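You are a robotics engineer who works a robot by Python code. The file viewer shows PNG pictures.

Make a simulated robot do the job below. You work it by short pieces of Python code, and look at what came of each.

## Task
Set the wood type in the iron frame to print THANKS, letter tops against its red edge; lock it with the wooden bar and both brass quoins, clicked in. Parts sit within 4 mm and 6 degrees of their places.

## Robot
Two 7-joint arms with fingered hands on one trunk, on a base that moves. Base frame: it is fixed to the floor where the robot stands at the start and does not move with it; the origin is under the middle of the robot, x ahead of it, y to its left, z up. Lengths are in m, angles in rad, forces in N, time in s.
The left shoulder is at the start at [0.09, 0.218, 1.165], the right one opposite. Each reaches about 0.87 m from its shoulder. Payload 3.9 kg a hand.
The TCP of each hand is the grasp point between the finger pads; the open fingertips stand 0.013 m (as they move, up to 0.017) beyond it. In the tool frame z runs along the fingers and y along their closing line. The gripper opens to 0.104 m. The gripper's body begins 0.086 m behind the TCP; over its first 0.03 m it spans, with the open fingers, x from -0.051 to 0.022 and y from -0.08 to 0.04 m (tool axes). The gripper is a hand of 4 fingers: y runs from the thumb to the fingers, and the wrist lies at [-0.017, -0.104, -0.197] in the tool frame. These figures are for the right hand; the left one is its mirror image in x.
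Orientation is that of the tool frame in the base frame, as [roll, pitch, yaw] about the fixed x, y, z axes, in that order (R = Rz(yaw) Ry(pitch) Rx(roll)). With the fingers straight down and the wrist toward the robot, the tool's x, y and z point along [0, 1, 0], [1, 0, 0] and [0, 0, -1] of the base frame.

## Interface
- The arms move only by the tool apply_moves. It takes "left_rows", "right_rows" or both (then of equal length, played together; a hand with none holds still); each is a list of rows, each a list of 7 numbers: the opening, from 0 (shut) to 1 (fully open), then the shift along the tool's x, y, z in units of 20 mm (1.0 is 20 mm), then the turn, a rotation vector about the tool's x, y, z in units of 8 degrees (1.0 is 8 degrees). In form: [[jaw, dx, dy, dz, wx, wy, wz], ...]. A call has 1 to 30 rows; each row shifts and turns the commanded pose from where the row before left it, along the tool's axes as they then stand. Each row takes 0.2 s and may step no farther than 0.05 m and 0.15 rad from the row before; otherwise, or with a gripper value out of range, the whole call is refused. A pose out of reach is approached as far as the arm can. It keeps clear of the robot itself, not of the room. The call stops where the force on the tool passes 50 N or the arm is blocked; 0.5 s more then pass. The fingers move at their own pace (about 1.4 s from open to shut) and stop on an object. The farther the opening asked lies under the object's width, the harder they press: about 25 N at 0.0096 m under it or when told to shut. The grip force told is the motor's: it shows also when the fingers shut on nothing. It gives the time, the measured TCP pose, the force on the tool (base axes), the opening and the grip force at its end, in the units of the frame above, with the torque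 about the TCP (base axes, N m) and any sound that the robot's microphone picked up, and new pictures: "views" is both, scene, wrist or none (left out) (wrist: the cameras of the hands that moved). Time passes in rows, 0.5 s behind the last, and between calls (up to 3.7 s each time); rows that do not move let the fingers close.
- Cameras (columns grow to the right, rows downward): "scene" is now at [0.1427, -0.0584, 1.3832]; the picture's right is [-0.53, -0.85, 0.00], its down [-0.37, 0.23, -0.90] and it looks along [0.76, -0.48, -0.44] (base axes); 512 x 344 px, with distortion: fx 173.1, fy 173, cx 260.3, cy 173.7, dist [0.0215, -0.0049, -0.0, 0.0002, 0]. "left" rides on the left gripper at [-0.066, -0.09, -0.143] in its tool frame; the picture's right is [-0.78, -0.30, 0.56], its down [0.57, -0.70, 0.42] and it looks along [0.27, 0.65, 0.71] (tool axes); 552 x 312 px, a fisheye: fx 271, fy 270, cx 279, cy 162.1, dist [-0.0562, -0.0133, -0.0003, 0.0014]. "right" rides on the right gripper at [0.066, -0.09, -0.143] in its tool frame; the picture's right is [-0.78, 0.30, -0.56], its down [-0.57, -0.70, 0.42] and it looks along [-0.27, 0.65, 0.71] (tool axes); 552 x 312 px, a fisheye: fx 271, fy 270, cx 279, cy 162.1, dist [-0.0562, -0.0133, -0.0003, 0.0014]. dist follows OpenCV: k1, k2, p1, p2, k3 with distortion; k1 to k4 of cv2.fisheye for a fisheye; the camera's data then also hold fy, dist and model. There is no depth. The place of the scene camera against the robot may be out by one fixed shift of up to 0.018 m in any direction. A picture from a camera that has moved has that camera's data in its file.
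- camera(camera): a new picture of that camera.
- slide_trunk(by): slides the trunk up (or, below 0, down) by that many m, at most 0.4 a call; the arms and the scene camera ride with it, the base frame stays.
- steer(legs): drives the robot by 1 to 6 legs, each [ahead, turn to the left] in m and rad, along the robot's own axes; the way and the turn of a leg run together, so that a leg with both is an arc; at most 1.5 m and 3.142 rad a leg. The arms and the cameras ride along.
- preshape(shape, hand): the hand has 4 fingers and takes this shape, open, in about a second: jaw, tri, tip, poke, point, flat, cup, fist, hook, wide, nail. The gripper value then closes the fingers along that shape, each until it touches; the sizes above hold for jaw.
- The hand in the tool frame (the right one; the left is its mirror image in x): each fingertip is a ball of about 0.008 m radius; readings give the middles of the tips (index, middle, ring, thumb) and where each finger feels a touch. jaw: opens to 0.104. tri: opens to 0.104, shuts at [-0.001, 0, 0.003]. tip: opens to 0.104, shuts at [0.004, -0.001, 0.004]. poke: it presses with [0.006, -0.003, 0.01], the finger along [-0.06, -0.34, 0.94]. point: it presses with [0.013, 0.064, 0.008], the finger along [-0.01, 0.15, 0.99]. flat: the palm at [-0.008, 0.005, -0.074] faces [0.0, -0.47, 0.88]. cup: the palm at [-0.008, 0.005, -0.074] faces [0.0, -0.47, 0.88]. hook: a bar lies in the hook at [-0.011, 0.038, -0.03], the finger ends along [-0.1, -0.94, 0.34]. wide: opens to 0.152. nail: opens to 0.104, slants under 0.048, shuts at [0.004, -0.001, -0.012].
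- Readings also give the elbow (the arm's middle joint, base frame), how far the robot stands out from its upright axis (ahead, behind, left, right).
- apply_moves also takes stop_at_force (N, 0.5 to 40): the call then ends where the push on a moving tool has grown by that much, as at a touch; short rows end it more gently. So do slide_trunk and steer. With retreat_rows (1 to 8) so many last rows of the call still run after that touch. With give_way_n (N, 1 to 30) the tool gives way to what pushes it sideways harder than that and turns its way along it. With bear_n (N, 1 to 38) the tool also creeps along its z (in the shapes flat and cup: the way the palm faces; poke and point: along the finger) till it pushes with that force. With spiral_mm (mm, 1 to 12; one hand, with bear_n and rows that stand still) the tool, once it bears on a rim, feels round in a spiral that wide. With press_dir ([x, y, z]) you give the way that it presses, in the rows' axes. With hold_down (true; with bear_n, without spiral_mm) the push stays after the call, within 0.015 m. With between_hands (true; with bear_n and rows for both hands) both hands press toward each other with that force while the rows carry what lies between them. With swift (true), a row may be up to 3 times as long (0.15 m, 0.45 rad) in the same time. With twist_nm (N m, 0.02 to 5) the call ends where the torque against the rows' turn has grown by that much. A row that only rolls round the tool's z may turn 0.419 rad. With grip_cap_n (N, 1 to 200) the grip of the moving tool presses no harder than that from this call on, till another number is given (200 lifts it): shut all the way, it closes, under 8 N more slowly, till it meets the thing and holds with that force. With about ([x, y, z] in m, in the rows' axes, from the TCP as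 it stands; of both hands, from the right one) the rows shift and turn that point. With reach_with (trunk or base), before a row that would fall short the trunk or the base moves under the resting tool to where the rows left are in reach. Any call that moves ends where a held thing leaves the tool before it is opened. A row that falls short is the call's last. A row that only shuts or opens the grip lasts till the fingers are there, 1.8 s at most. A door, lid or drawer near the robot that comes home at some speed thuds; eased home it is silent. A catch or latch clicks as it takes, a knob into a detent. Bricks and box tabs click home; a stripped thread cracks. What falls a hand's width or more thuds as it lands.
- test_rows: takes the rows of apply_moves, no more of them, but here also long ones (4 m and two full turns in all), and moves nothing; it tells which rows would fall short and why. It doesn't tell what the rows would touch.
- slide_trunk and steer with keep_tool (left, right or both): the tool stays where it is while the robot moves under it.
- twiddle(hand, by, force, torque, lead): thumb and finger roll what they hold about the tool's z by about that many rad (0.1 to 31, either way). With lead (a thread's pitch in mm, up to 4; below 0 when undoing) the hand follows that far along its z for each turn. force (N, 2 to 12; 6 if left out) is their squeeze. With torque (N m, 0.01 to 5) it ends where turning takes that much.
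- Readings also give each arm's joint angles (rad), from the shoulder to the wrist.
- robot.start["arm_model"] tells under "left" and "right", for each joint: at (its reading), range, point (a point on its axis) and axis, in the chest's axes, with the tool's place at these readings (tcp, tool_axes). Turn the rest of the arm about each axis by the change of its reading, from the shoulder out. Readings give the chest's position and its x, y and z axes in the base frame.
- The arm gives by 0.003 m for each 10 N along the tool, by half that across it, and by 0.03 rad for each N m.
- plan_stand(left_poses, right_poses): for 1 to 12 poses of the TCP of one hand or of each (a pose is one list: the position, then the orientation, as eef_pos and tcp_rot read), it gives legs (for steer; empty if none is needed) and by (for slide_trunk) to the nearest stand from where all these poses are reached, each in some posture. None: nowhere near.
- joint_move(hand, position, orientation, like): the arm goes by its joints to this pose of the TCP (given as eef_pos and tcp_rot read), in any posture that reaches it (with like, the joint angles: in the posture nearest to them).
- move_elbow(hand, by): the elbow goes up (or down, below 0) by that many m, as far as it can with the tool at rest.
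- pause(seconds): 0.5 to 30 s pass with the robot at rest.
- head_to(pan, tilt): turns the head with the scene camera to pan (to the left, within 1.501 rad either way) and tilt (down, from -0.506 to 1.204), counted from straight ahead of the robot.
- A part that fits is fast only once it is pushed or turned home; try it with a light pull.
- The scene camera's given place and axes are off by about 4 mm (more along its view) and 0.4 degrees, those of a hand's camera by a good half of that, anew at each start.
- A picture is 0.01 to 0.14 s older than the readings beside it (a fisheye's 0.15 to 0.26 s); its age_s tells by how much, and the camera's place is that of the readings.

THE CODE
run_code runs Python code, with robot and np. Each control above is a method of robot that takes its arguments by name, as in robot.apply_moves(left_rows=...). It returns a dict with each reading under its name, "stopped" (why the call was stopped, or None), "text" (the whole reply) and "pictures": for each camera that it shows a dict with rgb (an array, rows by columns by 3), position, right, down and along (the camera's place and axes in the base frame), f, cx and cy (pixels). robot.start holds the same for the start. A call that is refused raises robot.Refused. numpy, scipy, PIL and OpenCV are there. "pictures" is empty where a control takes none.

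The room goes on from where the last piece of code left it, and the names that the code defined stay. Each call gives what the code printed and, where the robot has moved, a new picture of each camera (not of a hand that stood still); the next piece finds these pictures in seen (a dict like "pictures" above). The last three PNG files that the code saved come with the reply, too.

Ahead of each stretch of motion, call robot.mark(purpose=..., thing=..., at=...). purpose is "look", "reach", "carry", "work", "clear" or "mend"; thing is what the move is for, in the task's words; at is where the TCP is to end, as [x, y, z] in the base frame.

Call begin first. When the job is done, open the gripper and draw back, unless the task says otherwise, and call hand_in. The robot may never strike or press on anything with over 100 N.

Request:
begin()

```text
The code runs in /workdir/runs/start0.
time: 0.0
left_eef_pos: [0.605, 0.0323, 1.1321]
left_tcp_rot: [-3.14, 0.0, 1.57]
left_contact_force: [0.0, 0.0, 0.2]
left_ft_torque: [0.0, -0.01, -0.01]
left_grip_width: 0.1038
left_grip_force: 0.1
left_shape: jaw
left_fingertips: [[-0.0117, 0.0587, 0.0024], [0.0108, 0.0596, 0.0041], [0.0352, 0.0609, 0.0004], [-0.0006, -0.0599, 0.0005]]
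left_joint angles: [1.463, 0.817, -0.932, 1.84, 1.086, -1.677, 1.216]
left_elbow: [0.354, 0.3369, 1.1861]
right_eef_pos: [0.4079, -0.4202, 1.0665]
right_tcp_rot: [3.14, 0.0, 1.573]
right_contact_force: [0.6, -0.1, -0.2]
right_ft_torque: [-0.02, -0.01, 0.03]
right_grip_width: 0.1036
right_grip_force: 0.1
right_shape: jaw
right_fingertips: [[0.0111, 0.0589, 0.003], [-0.0109, 0.0606, 0.0039], [-0.0349, 0.0588, 0.0003], [0.0, -0.0605, 0.0012]]
right_joint angles: [-0.494, 1.244, 0.915, 2.389, 1.41, -1.47, 0.445]
right_elbow: [0.0071, -0.5017, 1.0877]
trunk travel left (down, up): [-0.6, 0.34]
robot x, y, heading: [-0.0013, 0.0024, -0.004]
stands out: [0.683, 0.243, 0.405, 0.569]
chest position: [0.0006, 0.0005, 1.1469]
chest axes: [[1.0, 0.0, -0.0002], [0.0, 1.0, 0.0001], [0.0002, -0.0001, 1.0]]
head pan, tilt: [-0.562, 0.45]
at 0 s; pictures: scene, right, left
```

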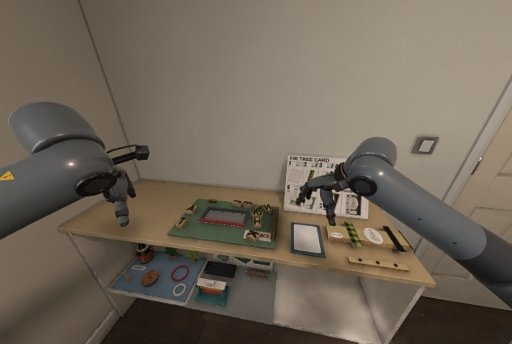

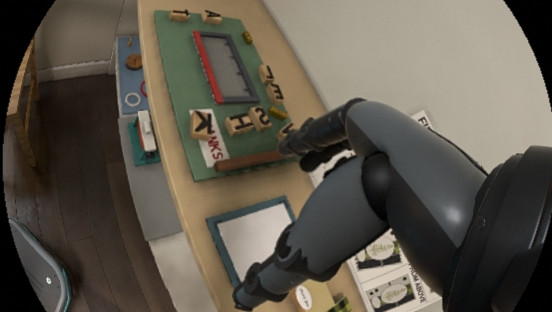

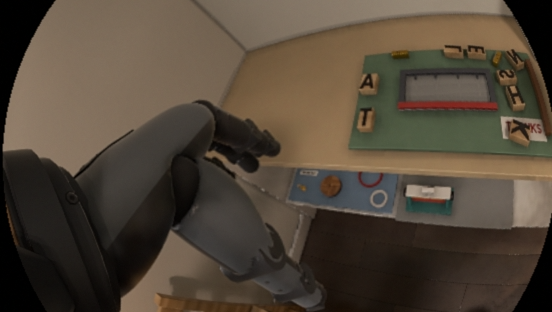

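```python
import numpy as np, cv2, os
from PIL import Image
print(os.getcwd(), os.listdir('.'))
print(robot.start.keys())
for k,p in robot.start['pictures'].items():
    print(k,{a:b for a,b in p.items() if a!='rgb'})
print(robot.start['arm_model'])
def up(p,box,s,name):
    im=Image.fromarray(p['rgb']).crop(box)
    im=im.resize((im.width*s,im.height*s),Image.LANCZOS); im.save(name)
P=robot.start['pictures']
up(P['scene'],(150,140,430,290),5,'s.png')
up(P['left'],(340,30,552,170),6,'l.png')
up(P['right'],(140,0,340,200),5,'r.png')
```

```text
/workdir/runs/start0 ['now.json', '.link', '.new', '.mark', '.shown', 'printed.txt', 'pics']
dict_keys(['stopped', 'text', 'time', 'left_eef_pos', 'left_tcp_rot', 'left_contact_force', 'left_ft_torque', 'left_grip_width', 'left_grip_force', 'left_shape', 'left_fingertips', 'left_joint angles', 'left_elbow', 'right_eef_pos', 'right_tcp_rot', 'right_contact_force', 'right_ft_torque', 'right_grip_width', 'right_grip_force', 'right_shape', 'right_fingertips', 'right_joint angles', 'right_elbow', 'trunk travel left (down, up)', 'robot x, y, heading', 'stands out', 'chest position', 'chest axes', 'head pan, tilt', 'pictures', 'arm_model'])
scene {'position': array([ 0.1427, -0.0584,  1.3832]), 'right': array([-0.5328, -0.8462,  0.    ]), 'down': array([-0.3691,  0.2324, -0.8999]), 'along': array([ 0.7615, -0.4795, -0.4361]), 'f': 173.1, 'cx': 260.3, 'cy': 173.7, 'fy': 173.0, 'dist': array([ 0.0215, -0.0049, -0.    ,  0.0002,  0.    ]), 'model': 'radial', 'age_s': 0.037}
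right {'position': array([ 0.3184, -0.3545,  1.2112]), 'right': array([ 0.2979, -0.7748,  0.5576]), 'down': array([-0.7014, -0.5739, -0.4228]), 'along': array([ 0.6475, -0.2652, -0.7144]), 'f': 271.0, 'cx': 279.0, 'cy': 162.1, 'fy': 270.0, 'dist': array([-0.0562, -0.0133, -0.0003,  0.0014]), 'model': 'fisheye', 'age_s': 0.158}
left {'position': array([ 0.517 , -0.0334,  1.2769]), 'right': array([-0.2967, -0.7748, -0.5583]), 'down': array([-0.7019,  0.5734, -0.4227]), 'along': array([ 0.6476,  0.2665, -0.7139]), 'f': 271.0, 'cx': 279.0, 'cy': 162.1, 'fy': 270.0, 'dist': array([-0.0562, -0.0133, -0.0003,  0.0014]), 'model': 'fisheye', 'age_s': 0.186}
{'left': {'at': [1.46328, 0.81716, -0.9327, 1.8394, 1.08612, -1.67674, 1.2158], 'range': [[-1.15192, 2.96706], [-0.40143, 2.56563], [-2.56563, 2.56563], [0.03491, 2.51327], [-2.86234, 2.86234], [-2.00713, 2.00713], [-3.00197, 3.00197]], 'point': [[0.0698, 0.1537, 0.0001], [0.0902, 0.2178, 0.0176], [0.1652, 0.2611, 0.0225], [0.3538, 0.3376, 0.0436], [0.4055, 0.2437, 0.0796], [0.5009, 0.0491, 0.1821], [0.534, 0.0491, 0.1382]], 'axis': [[0.0, -0.9554, -0.2954], [0.1071, -0.2937, 0.9499], [-0.8642, -0.5, -0.0571], [0.2068, -0.2494, -0.9461], [-0.2129, 0.9323, -0.2923], [-0.7486, -0.3479, -0.5645], [-0.6019, -0.0004, 0.7985]], 'slides': [False, False, False, False, False, False, False], 'tcp': [0.6054, 0.0324, -0.0144], 'tool_axes': [[-0.0005, 1.0, 0.0001], [1.0, 0.0005, 0.0002], [0.0002, 0.0001, -1.0]]}, 'right': {'at': [-0.49358, 1.24512, 0.9142, 2.38988, 1.41005, -1.46939, 0.44576], 'range': [[-1.15192, 2.96706], [-0.40143, 2.56563], [-2.56563, 2.56563], [0.03491, 2.51327], [-2.86234, 2.86234], [-2.00713, 2.00713], [-3.00197, 3.00197]], 'point': [[0.0698, -0.1534, 0.0001], [0.0601, -0.2222, 0.0024], [0.036, -0.3026, -0.0195], [0.0049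, -0.501, -0.0588], [0.1024, -0.4808, -0.0052], [0.3039, -0.4366, 0.1172], [0.3369, -0.4365, 0.0732]], 'axis': [[0.0, -0.9553, 0.2956], [-0.8807, 0.1401, 0.4525], [-0.2774, -0.9268, -0.2531], [-0.4633, -0.1017, 0.8804], [0.7774, 0.4302, 0.4588], [0.3458, -0.9017, 0.2596], [0.6014, 0.0006, -0.7989]], 'slides': [False, False, False, False, False, False, False], 'tcp': [0.4082, -0.4197, -0.0794], 'tool_axes': [[-0.0014, 1.0, -0.0004], [1.0, 0.0014, -0.0005], [-0.0005, -0.0004, -1.0]]}}
at 0 s; pictures: s.png, l.png, r.png
```

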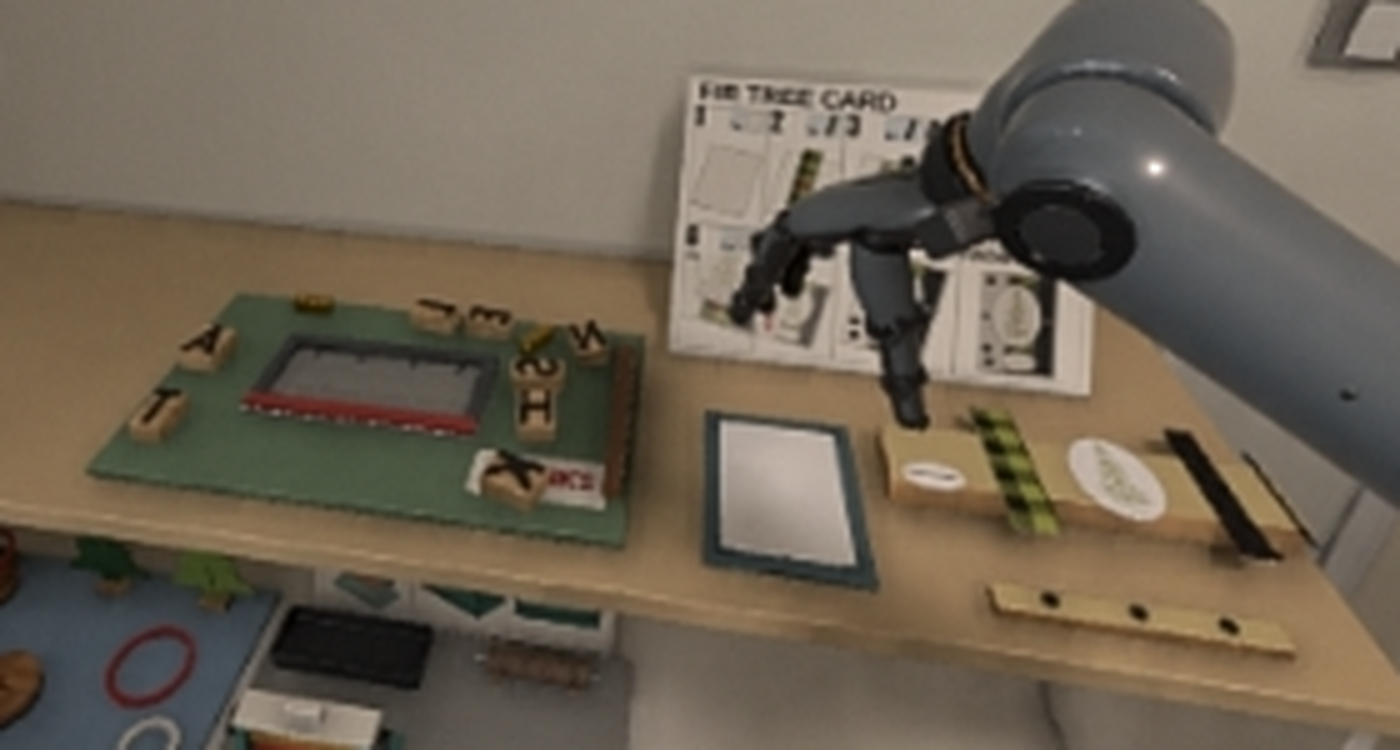

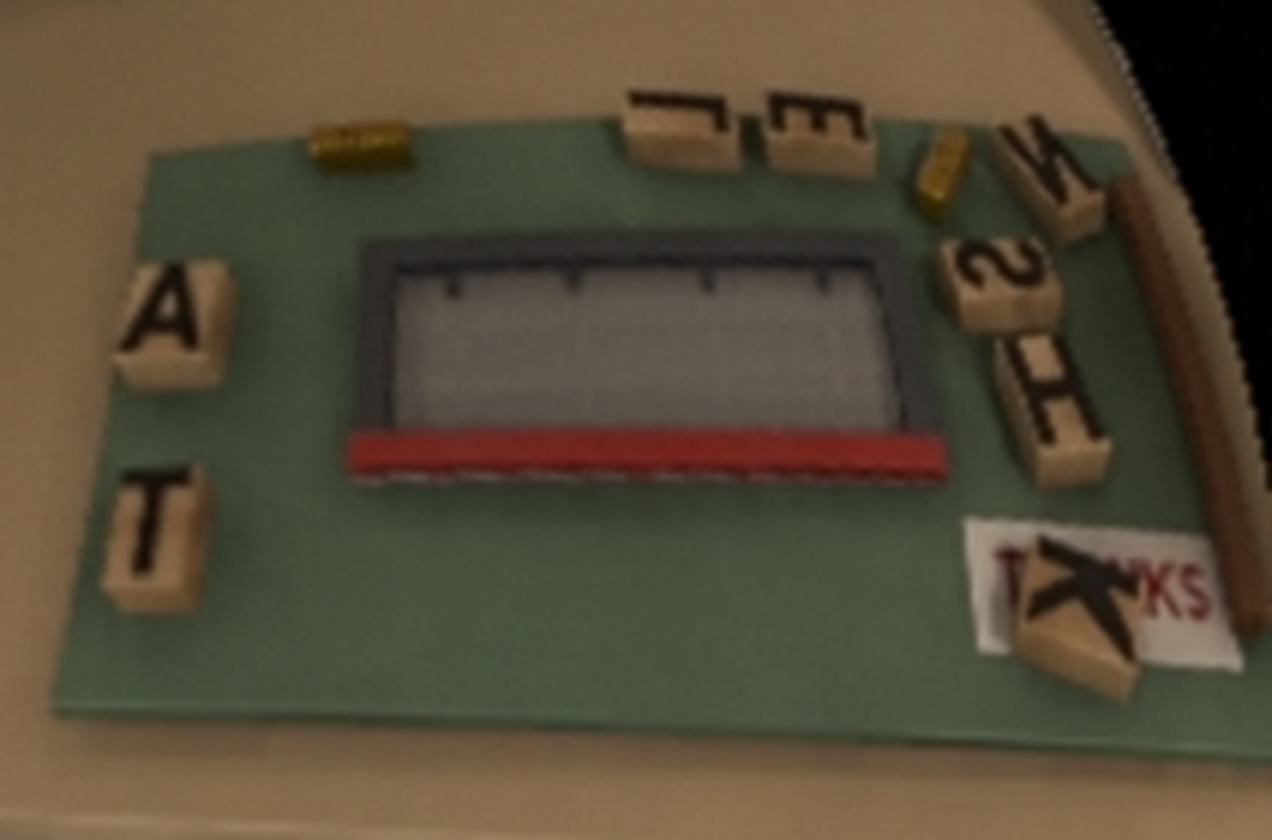

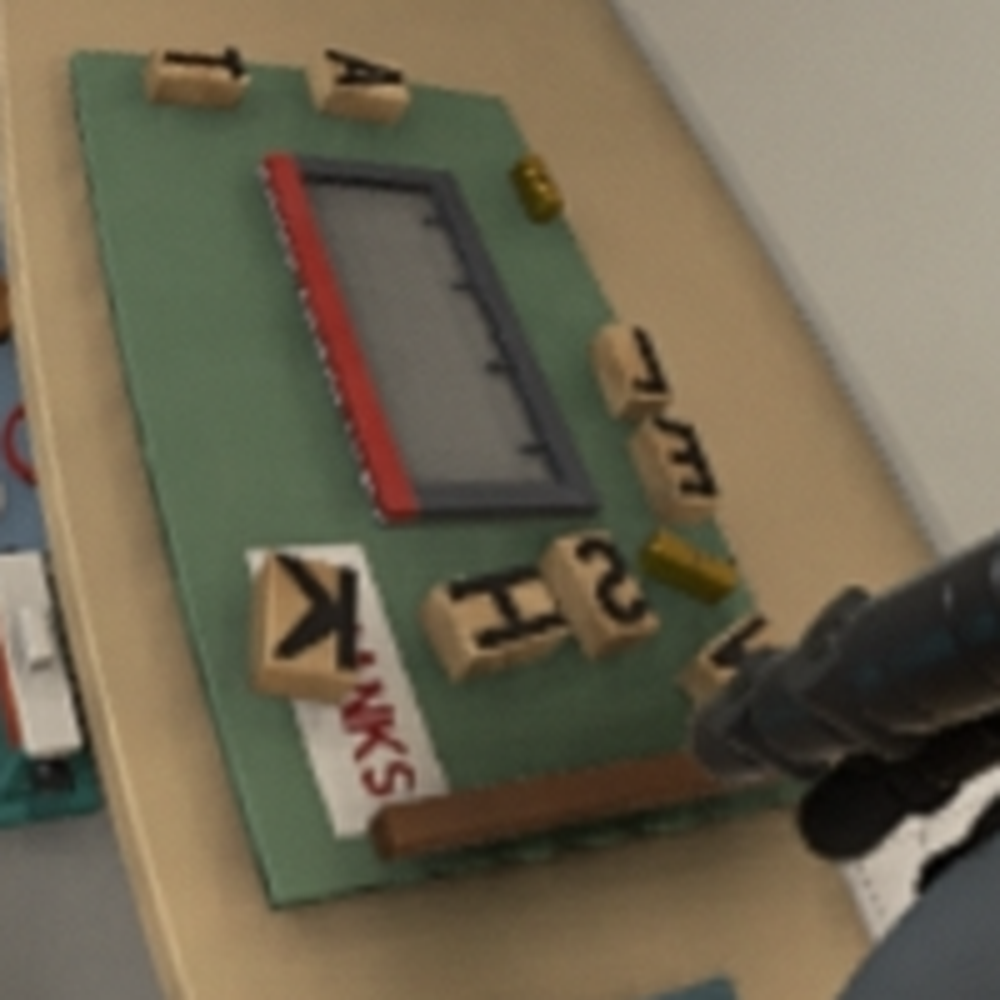

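```python
from scipy.spatial.transform import Rotation as Rot
from scipy.optimize import least_squares
import pickle, copy
def camR(p):
    R=np.stack([p['right'],p['down'],p['along']],1).astype(float)
    u,s,vt=np.linalg.svd(R); return u@vt
def proj(p,X):
    X=np.atleast_2d(np.array(X,float))
    c=(X-p['position'])@camR(p)
    d=p['dist']
    if p['model']=='fisheye':
        r=np.hypot(c[:,0],c[:,1]); th=np.arctan2(r,c[:,2])
        td=th*(1+d[0]*th**2+d[1]*th**4+d[2]*th**6+d[3]*th**8)
        s=td/np.maximum(r,1e-12); x=c[:,0]*s; y=c[:,1]*s
    else:
        a=c[:,0]/c[:,2]; b=c[:,1]/c[:,2]; r2=a*a+b*b
        k=1+d[0]*r2+d[1]*r2**2+d[4]*r2**3
        x=a*k+2*d[2]*a*b+d[3]*(r2+2*a*a); y=b*k+d[2]*(r2+2*b*b)+2*d[3]*a*b
    return np.stack([p['f']*x+p['cx'],p['fy']*y+p['cy']],1)
def ray(p,uv):
    uv=np.atleast_2d(np.array(uv,float)); d=p['dist']
    x=(uv[:,0]-p['cx'])/p['f']; y=(uv[:,1]-p['cy'])/p['fy']
    if p['model']=='fisheye':
        td=np.hypot(x,y); th=td.copy()
        for i in range(30):
            f=th*(1+d[0]*th**2+d[1]*th**4+d[2]*th**6+d[3]*th**8)-td
            df=1+3*d[0]*th**2+5*d[1]*th**4+7*d[2]*th**6+9*d[3]*th**8
            th-=f/df
        s=np.sin(th)/np.maximum(td,1e-12); c=np.stack([x*s,y*s,np.cos(th)],1)
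    else:
        K=np.array([[p['f'],0,p['cx']],[0,p['fy'],p['cy']],[0,0,1]])
        n=cv2.undistortPoints(uv.reshape(-1,1,2),K,np.array(d,float)).reshape(-1,2)
        c=np.c_[n,np.ones(len(n))]; c/=np.linalg.norm(c,axis=1)[:,None]
    return c@camR(p).T
def onz(p,uv,z):
    r=ray(p,uv); t=(z-p['position'][2])/r[:,2]
    return p['position']+r*t[:,None]
def tri(obs):
    A=np.zeros((3,3));b=np.zeros(3)
    for p,uv in obs:
        r=ray(p,uv)[0]; M=np.eye(3)-np.outer(r,r); A+=M;b+=M@p['position']
    X=np.linalg.solve(A,b)
    return X,[np.round(proj(p,X)[0]-uv,1) for p,uv in obs]
def c2(box,s,x,y): return np.array([box[0]+(x+.5)/s-.5, box[1]+(y+.5)/s-.5])
S=lambda x,y:(P['scene'],c2((150,140),5,x,y))
L=lambda x,y:(P['left'],c2((340,30),6,x,y))
R_=lambda x,y:(P['right'],c2((140,0),5,x,y))
np.set_printoptions(precision=4,suppress=True,linewidth=160)
for n,o in dict(matNL=[S(88,468),L(52,708),R_(72,52)],matFL=[S(238,294),L(152,153),R_(502,98)],matNR=[S(625,542),R_(273,903)],matFR=[S(645,335),L(1128,142)],
  redNL=[S(243,401),L(349,468),R_(265,157)],redNR=[S(475,428),L(946,473),R_(385,514)],frFL=[S(293,334),L(364,243),R_(452,172)],frFR=[S(503,347),L(898,233),R_(596,506)],
  Ttop=[S(158,402),L(152,520),R_(205,62)],Atop=[S(205,342),L(163,310),R_(365,68)],H=[S(536,405),L(1055,388),R_(510,610)],K=[S(518,468),L(1085,585),R_(320,612)],q1=[S(314,299),L(360,133),R_(540,180)]).items():
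    print(n,*tri(o), tri(o[1:])[0] if len(o)==3 else '')
```

```text
matNL [ 0.8586 -0.0167  0.8051] [array([-0.4,  0.1]), array([0.6, 0.1]), array([ 0.4, -0.1])] [ 0.8601 -0.0153  0.8038]
matFL [ 1.0687 -0.2017  0.8065] [array([ 0.1, -0.3]), array([-0. ,  0.7]), array([-0. ,  0.1])] [ 1.0679 -0.2021  0.8082]
matNR [ 0.5409 -0.3779  0.7997] [array([-0.1, -0.1]), array([-0.1,  0.2])] 
matFR [ 0.7409 -0.5534  0.8138] [array([ 0.1, -0.4]), array([-0. ,  0.8])] 
redNL [ 0.8577 -0.1551  0.8175] [array([0. , 0.1]), array([-0. ,  0.2]), array([ 0.2, -0.2])] [ 0.8578 -0.1551  0.8171]
redNR [ 0.7034 -0.3265  0.8195] [array([ 0.1, -0. ]), array([-0.1,  0. ]), array([-0.1, -0.1])] [ 0.7032 -0.3268  0.8195]
frFL [ 0.9375 -0.228   0.8202] [array([-0. , -0.3]), array([0. , 0.2]), array([-0.4,  0.4])] [ 0.9372 -0.2281  0.8217]
frFR [ 0.7817 -0.3979  0.8269] [array([-0.2,  0.8]), array([ 0.3, -0.6]), array([ 0.9, -0.7])] [ 0.7826 -0.3976  0.8236]
Ttop [ 0.8848 -0.0854  0.8277] [array([0.1, 0.3]), array([-0.1, -0.3]), array([ 0.1, -0.3])] [ 0.885  -0.0853  0.8265]
Atop [ 0.9636 -0.1442  0.8281] [array([-0.1, -0.5]), array([0.1, 0.5]), array([-0.4,  0.5])] [ 0.9631 -0.1445  0.8303]
H [ 0.6931 -0.3888  0.827 ] [array([ 0.6, -0.3]), array([-0.6, -0.1]), array([-1.1, -0.2])] [ 0.6923 -0.3902  0.8279]
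K [ 0.6345 -0.3321  0.8277] [array([ 0. , -0.4]), array([-0.2,  0.7]), array([-0.1,  0.3])] [ 0.6344 -0.3321  0.8294]
q1 [ 0.9818 -0.266   0.8249] [array([-0. , -0.2]), array([0.2, 0.7]), array([ 0.3, -0. ])] [ 0.9817 -0.2659  0.8257]
at 0 s; pictures: none, as the robot has not moved
```

```python
TH0=np.radians(-42.0)
def topview(p,z,c,th,hu,hv,res=0.0005,grid=None):
    # picture: up = +u (away), left = +v
    U=np.array([np.cos(th),np.sin(th)]);V=np.array([-np.sin(th),np.cos(th)])
    us=np.arange(hu,-hu,-res); vs=np.arange(hv,-hv,-res)
    uu,vv=np.meshgrid(us,vs,indexing='ij')
    X=np.c_[c[0]+uu.ravel()*U[0]+vv.ravel()*V[0],c[1]+uu.ravel()*U[1]+vv.ravel()*V[1],np.full(uu.size,z)]
    q=proj(p,X).astype(np.float32).reshape(*uu.shape,2)
    im=cv2.remap(p['rgb'],q[...,0],q[...,1],cv2.INTER_CUBIC)
    return im
ims=[topview(P[k],0.828,(0.80,-0.28),TH0,0.17,0.27) for k in ('left','right')]
Image.fromarray(np.vstack(ims)).save('t.png')
U0=np.array([np.cos(TH0),np.sin(TH0),0]);V0=np.array([-np.sin(TH0),np.cos(TH0),0])
for uv in [(0,497),(600,600),(1390,700)]:
    X=onz(P['scene'],c2((150,140),5,*uv),0.80)[0]; print('edge',X,X@U0,X@V0)
for uv in [(60,229),(240,249),(432,284),(134,179),(283,193)]:
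    X=onz(P['scene'],uv,0.80)[0]; print('tab',X,X@U0,X@V0)
up(P['scene'],(0,90,512,344),3,'s.png')
up(P['right'],(0,150,200,312),4,'r.png')
print(robot.start['text'])
```

```text
edge [0.8683 0.0498 0.8   ] 0.6119299798651314 0.6179839804647715
edge [ 0.5074 -0.3298  0.8   ] 0.5977420739046956 0.09439877428542709
edge [ 0.1636 -0.7405  0.8   ] 0.6170662350049517 -0.44078526319362843
tab [1.1582 0.3912 0.8   ] 0.5989399923996731 1.0656822697078219
tab [ 0.6112 -0.256   0.8   ] 0.625504668346859 0.21877876853507974
tab [ 0.1503 -0.7341  0.8   ] 0.6028912692694663 -0.4449199545933471
tab [1.5715 0.1168 0.8   ] 1.0897395066212376 1.1383455792528572
tab [ 0.8499 -0.6721  0.8   ] 1.081311472638994 0.0692713427605327
time: 0.0
left_eef_pos: [0.605, 0.0323, 1.1321]
left_tcp_rot: [-3.14, 0.0, 1.57]
left_contact_force: [0.0, 0.0, 0.2]
left_ft_torque: [0.0, -0.01, -0.01]
left_grip_width: 0.1038
left_grip_force: 0.1
left_shape: jaw
left_fingertips: [[-0.0117, 0.0587, 0.0024], [0.0108, 0.0596, 0.0041], [0.0352, 0.0609, 0.0004], [-0.0006, -0.0599, 0.0005]]
left_joint angles: [1.463, 0.817, -0.932, 1.84, 1.086, -1.677, 1.216]
left_elbow: [0.354, 0.3369, 1.1861]
right_eef_pos: [0.4079, -0.4202, 1.0665]
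right_tcp_rot: [3.14, 0.0, 1.573]
right_contact_force: [0.6, -0.1, -0.2]
right_ft_torque: [-0.02, -0.01, 0.03]
right_grip_width: 0.1036
right_grip_force: 0.1
right_shape: jaw
right_fingertips: [[0.0111, 0.0589, 0.003], [-0.0109, 0.0606, 0.0039], [-0.0349, 0.0588, 0.0003], [0.0, -0.0605, 0.0012]]
right_joint angles: [-0.494, 1.244, 0.915, 2.389, 1.41, -1.47, 0.445]
right_elbow: [0.0071, -0.5017, 1.0877]
trunk travel left (down, up): [-0.6, 0.34]
robot x, y, heading: [-0.0013, 0.0024, -0.004]
stands out: [0.683, 0.243, 0.405, 0.569]
chest position: [0.0006, 0.0005, 1.1469]
chest axes: [[1.0, 0.0, -0.0002], [0.0, 1.0, 0.0001], [0.0002, -0.0001, 1.0]]
head pan, tilt: [-0.562, 0.45]
at 0 s; pictures: t.png, s.png, r.png
```

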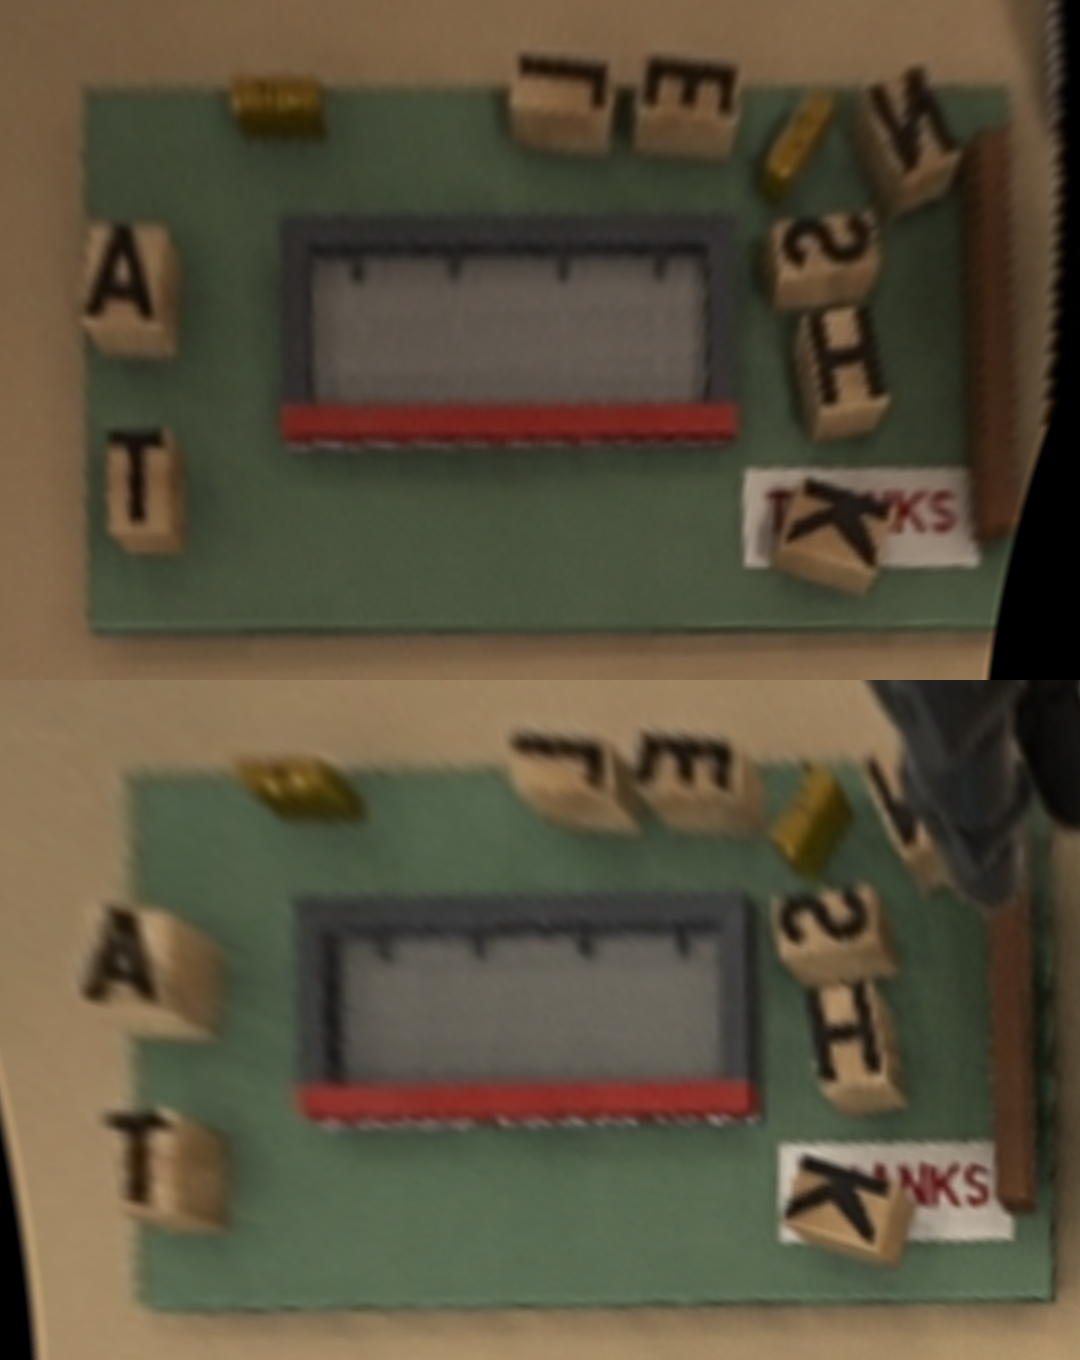

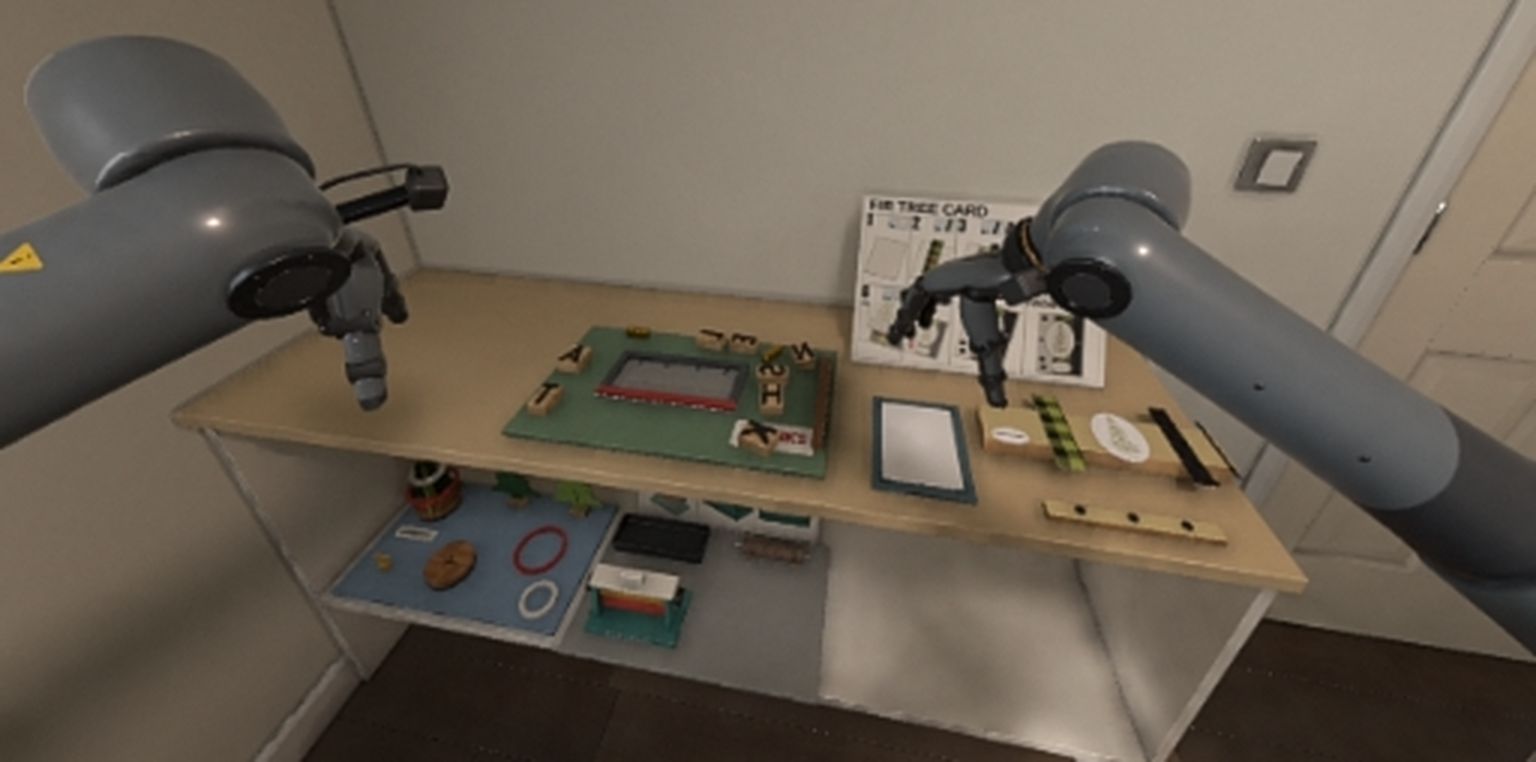

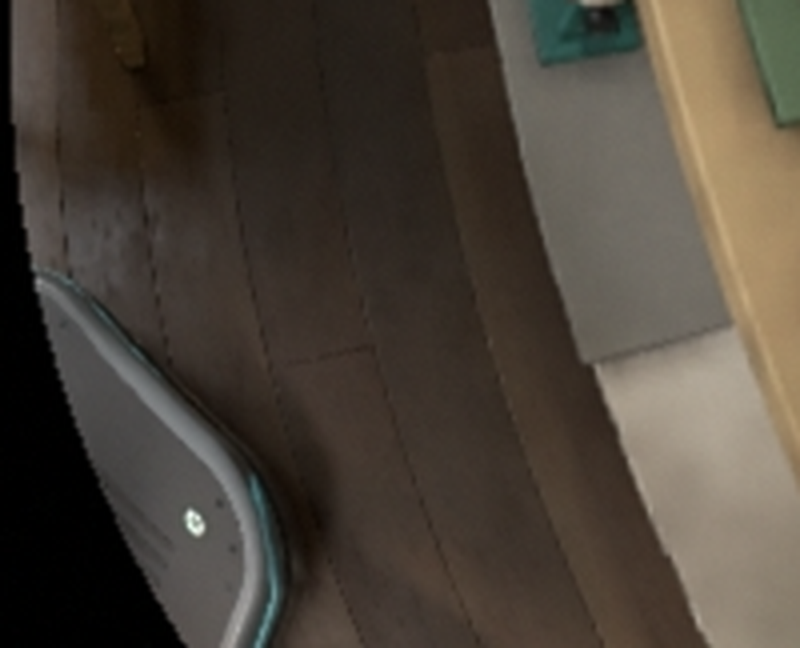

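```python
def uvof(X): X=np.atleast_2d(X); return np.c_[X@U0,X@V0,X[:,2]]
r4=lambda x,y:c2((0,150),4,x,y)
for z in (0.15,0.25,0.35):
    print(z,onz(P['right'],[r4(45,272),r4(150,370),r4(250,460),r4(290,560),r4(275,640)],z)[:,:2].ravel())
print('stool leg',uvof(onz(P['right'],[r4(130,68)],0)),onz(P['right'],[r4(130,68)],0))
s3=lambda x,y:c2((0,90),3,x,y)
X,e=tri([(P['scene'],s3(820,695)),(P['right'],r4(590,362))]);print('shelf',uvof(X),e)
X,e=tri([(P['scene'],s3(552,640)),(P['left'],np.array([394,217]))]);print('shelf',uvof(X),e)
print('stool top',uvof(onz(P['left'],[(160,296),(280,305)],0.45)),uvof(onz(P['left'],[(160,296),(280,305)],0.75)))
AM=robot.start['arm_model']
def fk(hand,q):
    m=AM[hand]; R=np.eye(3); t=np.zeros(3); pts=[];axs=[]
    for i in range(7):
        a=np.array(m['axis'][i]); a/=np.linalg.norm(a); p=np.array(m['point'][i])
        pts.append(R@p+t); axs.append(R@a)
        Ri=Rot.from_rotvec(a*(q[i]-m['at'][i])).as_matrix()
        t=R@(p-Ri@p)+t; R=R@Ri
    return R@np.array(m['tcp'])+t, R@np.array(m['tool_axes']).T, np.array(pts), np.array(axs)
for h in ('left','right'):
    print(fk(h,robot.start[h+'_joint angles'])[:2])
def Rdown(psi):
    y=np.array([np.cos(psi),np.sin(psi),0]); z=np.array([0,0,-1.]); return np.stack([np.cross(y,z),y,z],1)
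def ik(hand,pos,R,q0,iters=200):
    rg=np.array(AM[hand]['range']); mid=rg.mean(1); half=(rg[:,1]-rg[:,0])/2
    q=np.array(q0,float)
    for it in range(iters):
        p,Rc,pts,axs=fk(hand,q)
        e=np.r_[pos-p,0.3*Rot.from_matrix(R@Rc.T).as_rotvec()]
        J=np.vstack([np.cross(axs,p-pts).T,0.3*axs.T])
        Jp=J.T@np.linalg.inv(J@J.T+1e-4*np.eye(6))
        g=-((q-mid)/half)**7*0.3
        dq=Jp@e+(np.eye(7)-Jp@J)@g
        n=np.abs(dq).max()
        if n>0.2: dq*=0.2/n
        q=np.clip(q+dq,rg[:,0],rg[:,1])
        if n<2e-4: break
    return q,np.linalg.norm(e),np.min(np.minimum(q-rg[:,0],rg[:,1]-q)),pts
for hand in ('left','right'):
  for cz in (1.147,1.30):
    print(hand,cz)
    for sgn in (1,-1):
        q=robot.start[hand+'_joint angles']
        out=[]
        for d in range(0,271,30):
            q,e,m,pts=ik(hand,np.array([0.48,0.05 if hand=='left' else -0.05,0.83-cz]),Rdown(np.radians(sgn*d)),q)
            out.append(f"{sgn*d}:{e*1000:.0f}/{m:.2f}")
        print(' ',' '.join(out))
```

```text
0.15 [ 0.2012  0.1905  0.2243  0.017   0.2313 -0.1244  0.1716 -0.2041  0.0818 -0.2213]
0.25 [ 0.2123  0.1392  0.2332 -0.018   0.2395 -0.1461  0.1855 -0.2183  0.1041 -0.2338]
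0.35 [ 0.2233  0.0878  0.2421 -0.053   0.2477 -0.1678  0.1993 -0.2325  0.1264 -0.2464]
stool leg [[0.1343 0.5495 0.    ]] [[0.4675 0.3185 0.    ]]
shelf [[0.6286 0.0674 0.3056]] [array([0.4, 0.3]), array([ 0. , -0.7])]
shelf [[0.614  0.55   0.3451]] [array([ 0.4, -0.3]), array([-0.5,  0.4])]
stool top [[-0.0968  1.5816  0.45  ]
 [ 0.2045  0.835   0.45  ]] [[0.0858 1.1243 0.75  ]
 [0.2778 0.6486 0.75  ]]
(array([ 0.6052,  0.0322, -0.0143]), array([[-0.0002,  1.    ,  0.0004],
       [ 1.    ,  0.0002, -0.0003],
       [-0.0003,  0.0004, -1.    ]]))
(array([ 0.408 , -0.4203, -0.0794]), array([[-0.0002,  1.    , -0.0006],
       [ 1.    ,  0.0002,  0.0001],
       [ 0.0001, -0.0006, -1.    ]]))
left 1.147
  0:0/0.26 30:0/0.33 60:0/0.19 90:0/0.05 120:34/0.00 150:112/0.00 180:224/0.00 210:347/0.00 240:477/0.00 270:618/0.00
  0:0/0.26 -30:0/0.25 -60:0/0.32 -90:0/0.49 -120:0/0.71 -150:0/0.51 -180:0/0.37 -210:0/0.29 -240:0/0.19 -270:37/0.00
left 1.3
  0:0/0.68 30:0/0.50 60:0/0.28 90:0/0.09 120:12/0.00 150:104/0.00 180:106/0.00 210:143/0.00 240:209/0.00 270:343/0.00
  0:0/0.68 -30:0/0.64 -60:0/0.65 -90:0/0.80 -120:0/0.82 -150:0/0.60 -180:0/0.44 -210:0/0.37 -240:0/0.10 -270:39/0.00
right 1.147
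  0:0/0.27 30:0/0.25 60:0/0.32 90:0/0.49 120:0/0.71 150:0/0.51 180:0/0.37 210:0/0.29 240:0/0.19 270:37/0.00
  0:0/0.27 -30:0/0.33 -60:0/0.19 -90:0/0.05 -120:34/0.00 -150:112/0.00 -180:224/0.00 -210:347/0.00 -240:477/0.00 -270:618/0.00
right 1.3
  0:0/0.70 30:0/0.64 60:0/0.66 90:0/0.80 120:0/0.82 150:0/0.60 180:0/0.44 210:0/0.37 240:0/0.10 270:39/0.00
  0:0/0.70 -30:0/0.50 -60:0/0.28 -90:0/0.09 -120:12/0.00 -150:103/0.00 -180:106/0.00 -210:142/0.00 -240:209/0.00 -270:343/0.00
at 0 s; pictures: none, as the robot has not moved
```

```python
robot.mark(purpose="look",thing="floor and stool on the way to the table",at=list(robot.start['left_eef_pos']))
r=robot.head_to(pan=0.15,tilt=1.05)
ps=r['pictures']['scene']
up(ps,(0,0,512,344),3,'s.png')
up(P['right'],(0,0,140,200),4,'r.png')
print({a:b for a,b in ps.items() if a!='rgb'})
```

```text
{'position': array([0.1253, 0.0111, 1.326 ]), 'right': array([ 0.1488, -0.9889, -0.0001]), 'down': array([-0.8582, -0.129 , -0.4968]), 'along': array([ 0.4913,  0.074 , -0.8679]), 'f': 173.1, 'cx': 260.3, 'cy': 173.7, 'fy': 173.0, 'dist': array([ 0.0215, -0.0049, -0.    ,  0.0002,  0.    ]), 'model': 'radial', 'age_s': 0.044}
at 1 s; pictures: scene, s.png, r.png
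```

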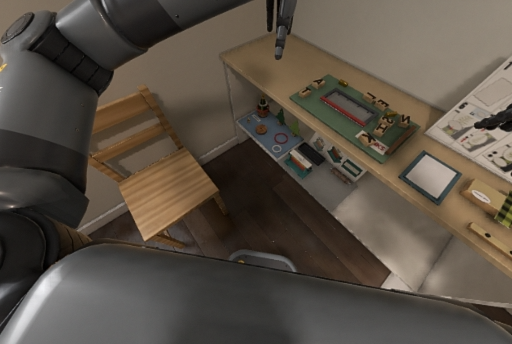

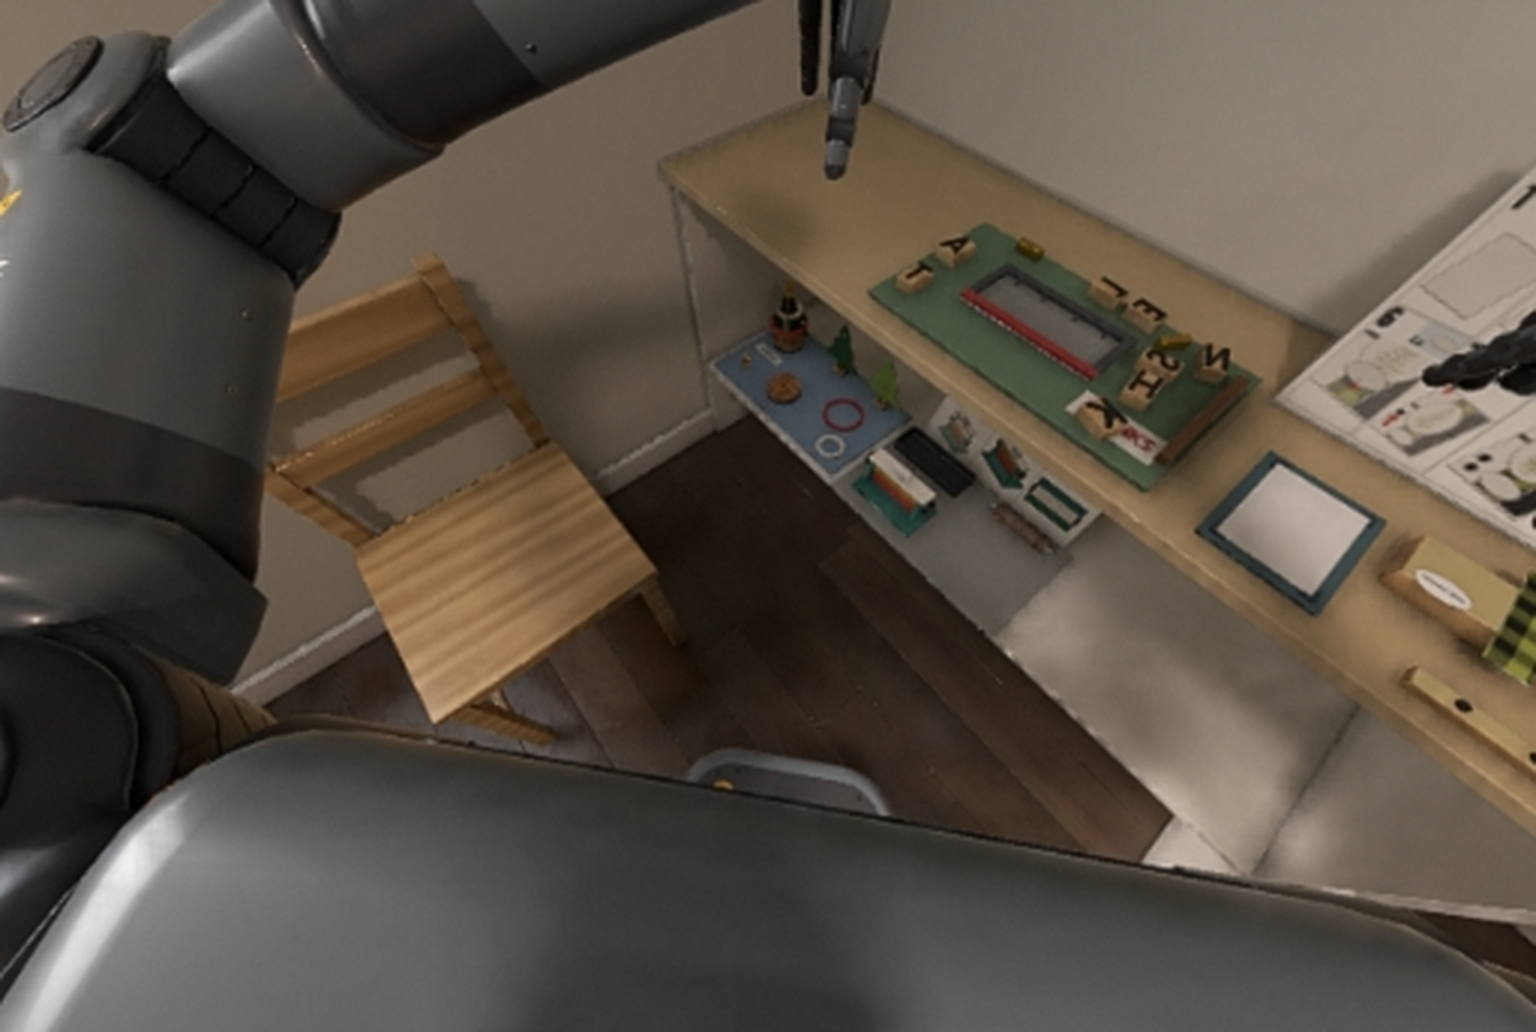

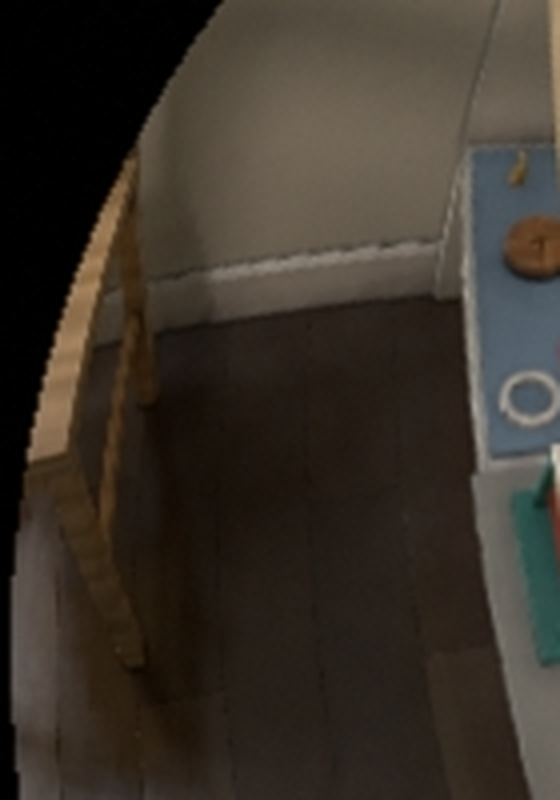

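```python
f3=lambda x,y:c2((0,0),3,x,y)
print('legs',uvof(onz(ps,[f3(682,645),f3(552,742)],0)))
X,e=tri([(ps,f3(657,571)),(P['right'],c2((0,0),4,68,452))]);print('seat corner',uvof(X),e)
print('seat',uvof(onz(ps,[f3(657,571),f3(434,724),f3(357,556),f3(555,442)],X[2])))
for z in (0.15,0.25,0.3): print('base',z,onz(ps,[f3(688,775),f3(725,748),f3(855,770),f3(890,812)],z)[:,:2].ravel())
def simlegs(legs,start=(0.0,0.0,np.radians(41.8))):
    u,v,h=start; out=[]
    for a,t in legs:
        for i in range(40):
            h+=t/80; u+=a/40*np.cos(h); v+=a/40*np.sin(h); h+=t/80; out.append((u,v,h))
    return np.array(out)
def outline(hx=0.25,hy=0.245,r=0.07):
    pts=[]
    for sx,sy,a0 in ((1,1,0),(-1,1,90),(-1,-1,180),(1,-1,270)):
        for a in np.radians(np.arange(a0,a0+91,15)): pts.append((sx*(hx-r)+r*np.cos(a),sy*(hy-r)+r*np.sin(a)))
    pts=np.array(pts+[pts[0]]); return np.vstack([np.linspace(pts[i],pts[i+1],12) for i in range(len(pts)-1)])
OL=outline()
def check(legs):
    tr=simlegs(legs); mu=-1; mv=-1
    for u,v,h in tr:
        q=OL@np.array([[np.cos(h),np.sin(h)],[-np.sin(h),np.cos(h)]])+[u,v]
        mu=max(mu,q[:,0].max()); m=q[:,0]<0.19
        if m.any(): mv=max(mv,q[m,1].max())
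    print(legs,'end',tr[-1,:2],np.degrees(tr[-1,2]),'max u',round(mu,3),'max v by chair',round(mv,3))
check([[0.28,0.25],[0.10,-0.98]])
check([[0.30,0.15],[0.08,-0.88]])
check([[0.33,0.1],[0.06,-0.83]])
check([[0.30,0.1],[0.08,-0.6]])
```

```text
legs [[ 0.1354  0.5595  0.    ]
 [-0.2295  0.5614  0.    ]]
seat corner [[0.1623 0.5566 0.4279]] [array([0. , 0.1]), array([ 0. , -0.1])]
seat [[ 0.1625  0.5569  0.4279]
 [-0.2609  0.556   0.4279]
 [-0.2583  0.9448  0.4279]
 [ 0.1586  0.9581  0.4279]]
base 0.15 [ 0.1768  0.212   0.2371  0.1479  0.2363 -0.1229  0.1726 -0.1966]
base 0.25 [ 0.1724  0.1949  0.2276  0.1363  0.2269 -0.1115  0.1686 -0.1789]
base 0.3 [ 0.1702  0.1864  0.2229  0.1305  0.2222 -0.1058  0.1666 -0.1701]
[[0.28, 0.25], [0.1, -0.98]] end [0.2681 0.2558] -0.025919044549844734 max u 0.532 max v by chair 0.546
[[0.3, 0.15], [0.08, -0.88]] end [0.2779 0.2489] -0.02591904455031943 max u 0.546 max v by chair 0.539
[[0.33, 0.1], [0.06, -0.83]] end [0.288  0.2554] -0.025919044550289413 max u 0.565 max v by chair 0.542
[[0.3, 0.1], [0.08, -0.6]] end [0.2813 0.2506] 13.152110243458818 max u 0.566 max v by chair 0.53
at 1 s; pictures: none, as the robot has not moved
```

```python
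poses=dict(Tp=(0.7145,0.5295,0),Tq=(0.776,0.425,-180),Sp=(0.832,0.1845,-90),Sq=(0.776,0.26,0),Kp=(0.69,0.177,-105),Kq=(0.776,0.29,0),Np=(0.892,0.142,20),Hp=(0.7745,0.1745,5),Hq=(0.776,0.395,0),
 Ap0=(0.816,0.537,0),Aq180=(0.776,0.36,-180),Ap180=(0.816,0.537,-180),Bp=(0.787,0.0995,-90),Bq=(0.808,0.342,0),q1p=(0.906,0.4585,-90),q1q=(0.822,0.395,-90),q2p=(0.882,0.197,-30),q2q=(0.822,0.29,-90))
for su,sv,sh in ((0.29,0.24,0),(0.27,0.24,0)):
  for cz in (1.147,1.22,1.28):
    out=[]
    for n,(u,v,ps_) in poses.items():
        q=robot.start['left_joint angles']
        c,s=np.cos(np.radians(sh)),np.sin(np.radians(sh))
        pos=np.array([c*(u-su)+s*(v-sv),-s*(u-su)+c*(v-sv),0.825-cz])
        for f in (0,0.33,0.66,1): q,e,m,pts=ik('left',pos,Rdown(np.radians(f*ps_-sh)),q,80)
        out.append(f"{n}:{e*1000:.0f}/{m:.2f}")
    print(su,sv,cz,' '.join(out))
for legs in ([[0.33,0.0],[0.06,-0.73]],[[0.32,0.0],[0.07,-0.73]],[[0.34,0.03],[0.05,-0.76]],[[0.31,0.03],[0.075,-0.76]]): check(legs)
```

```text
0.29 0.24 1.147 Tp:0/0.06 Tq:0/0.35 Sp:0/0.88 Sq:0/0.34 Kp:0/0.43 Kq:0/0.29 Np:0/0.56 Hp:0/0.50 Hq:0/0.21 Ap0:0/0.33 Aq180:0/0.36 Ap180:0/0.26 Bp:0/0.86 Bq:0/0.32 q1p:0/0.69 q1q:0/0.71 q2p:0/0.78 q2q:0/0.71
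0.29 0.24 1.22 Tp:0/0.23 Tq:0/0.40 Sp:0/0.96 Sq:0/0.52 Kp:0/0.56 Kq:0/0.47 Np:0/0.54 Hp:0/0.49 Hq:0/0.36 Ap0:0/0.49 Aq180:0/0.41 Ap180:0/0.31 Bp:0/0.81 Bq:0/0.49 q1p:0/0.74 q1q:0/0.83 q2p:0/0.93 q2q:0/0.83
0.29 0.24 1.28 Tp:0/0.40 Tq:0/0.43 Sp:0/0.87 Sq:0/0.71 Kp:0/0.70 Kq:0/0.65 Np:0/0.43 Hp:0/0.60 Hq:0/0.53 Ap0:0/0.65 Aq180:0/0.44 Ap180:0/0.36 Bp:0/0.72 Bq:0/0.67 q1p:0/0.77 q1q:0/0.97 q2p:0/0.83 q2q:0/0.98
0.27 0.24 1.147 Tp:0/0.10 Tq:0/0.32 Sp:0/0.98 Sq:0/0.39 Kp:0/0.50 Kq:0/0.35 Np:0/0.59 Hp:0/0.53 Hq:0/0.26 Ap0:0/0.39 Aq180:0/0.33 Ap180:0/0.23 Bp:0/0.86 Bq:0/0.39 q1p:0/0.66 q1q:0/0.80 q2p:0/0.86 q2q:0/0.80
0.27 0.24 1.22 Tp:0/0.27 Tq:0/0.37 Sp:0/0.91 Sq:0/0.57 Kp:0/0.63 Kq:0/0.52 Np:0/0.51 Hp:0/0.53 Hq:0/0.42 Ap0:0/0.55 Aq180:0/0.38 Ap180:0/0.28 Bp:0/0.78 Bq:0/0.55 q1p:0/0.71 q1q:0/0.92 q2p:0/0.90 q2q:0/0.93
0.27 0.24 1.28 Tp:0/0.44 Tq:0/0.40 Sp:0/0.80 Sq:0/0.75 Kp:0/0.77 Kq:0/0.71 Np:0/0.39 Hp:0/0.63 Hq:0/0.59 Ap0:0/0.71 Aq180:0/0.40 Ap180:0/0.28 Bp:0/0.68 Bq:0/0.73 q1p:0/0.67 q1q:0/1.01 q2p:0/0.80 q2q:0/1.08
[[0.33, 0.0], [0.06, -0.73]] end [0.3008 0.2409] -0.02591904455015603 max u 0.573 max v by chair 0.497
[[0.32, 0.0], [0.07, -0.73]] end [0.3025 0.2377] -0.02591904455015603 max u 0.569 max v by chair 0.497
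[[0.34, 0.03], [0.05, -0.76]] end [0.2954 0.2485] -0.02591904454997951 max u 0.576 max v by chair 0.51
[[0.31, 0.03], [0.075, -0.76]] end [0.296  0.2372] -0.02591904454997951 max u 0.561 max v by chair 0.512
at 1 s; pictures: none, as the robot has not moved
```

```python
legs=[[0.30,0.06],[0.078,-0.79]]; check(legs)
robot.mark(purpose="reach",thing="wood type on the table",at=[0.82,-0.32,1.13])
r=robot.steer(legs=legs)
print(r['stopped'],r['robot x, y, heading'])
r=robot.slide_trunk(by=0.10)
r=robot.head_to(pan=0.12,tilt=0.85)
print(r['text'])
```

```text
[[0.3, 0.06], [0.078, -0.79]] end [0.2877 0.2358] -0.025919044549942934 max u 0.553 max v by chair 0.52
None [0.3743, -0.0126, -0.735]
time: 8.9
left_eef_pos: [0.8449, -0.3991, 1.2327]
left_tcp_rot: [-3.14, 0.0, 0.837]
left_contact_force: [0.4, -0.5, -0.7]
left_ft_torque: [0.0, 0.01, -0.02]
left_grip_width: 0.1038
left_grip_force: 0.1
left_shape: jaw
left_fingertips: [[-0.0117, 0.0587, 0.0024], [0.0108, 0.0596, 0.0041], [0.0352, 0.0609, 0.0004], [-0.0006, -0.0599, 0.0005]]
left_joint angles: [1.459, 0.815, -0.932, 1.84, 1.08, -1.676, 1.216]
left_elbow: [0.8616, -0.0029, 1.2887]
right_eef_pos: [0.3947, -0.6028, 1.167]
right_tcp_rot: [3.141, 0.001, 0.838]
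right_contact_force: [0.0, 0.2, 0.3]
right_ft_torque: [-0.02, 0.03, 0.0]
right_grip_width: 0.1036
right_grip_force: 0.2
right_shape: jaw
right_fingertips: [[0.0111, 0.0589, 0.003], [-0.0109, 0.0606, 0.0039], [-0.0352, 0.0597, 0.0002], [0.0, -0.0605, 0.0012]]
right_joint angles: [-0.487, 1.239, 0.902, 2.391, 1.401, -1.47, 0.443]
right_elbow: [0.0438, -0.3885, 1.1859]
trunk travel left (down, up): [-0.7, 0.24]
robot x, y, heading: [0.3743, -0.0126, -0.735]
stands out: [0.683, 0.243, 0.405, 0.569]
chest position: [0.3731, -0.0169, 1.2492]
chest axes: [[0.7422, -0.6702, -0.0001], [0.6702, 0.7422, 0.0001], [0.0, -0.0002, 1.0]]
head pan, tilt: [0.119, 0.85]
at 9 s; pictures: scene, right, left
```

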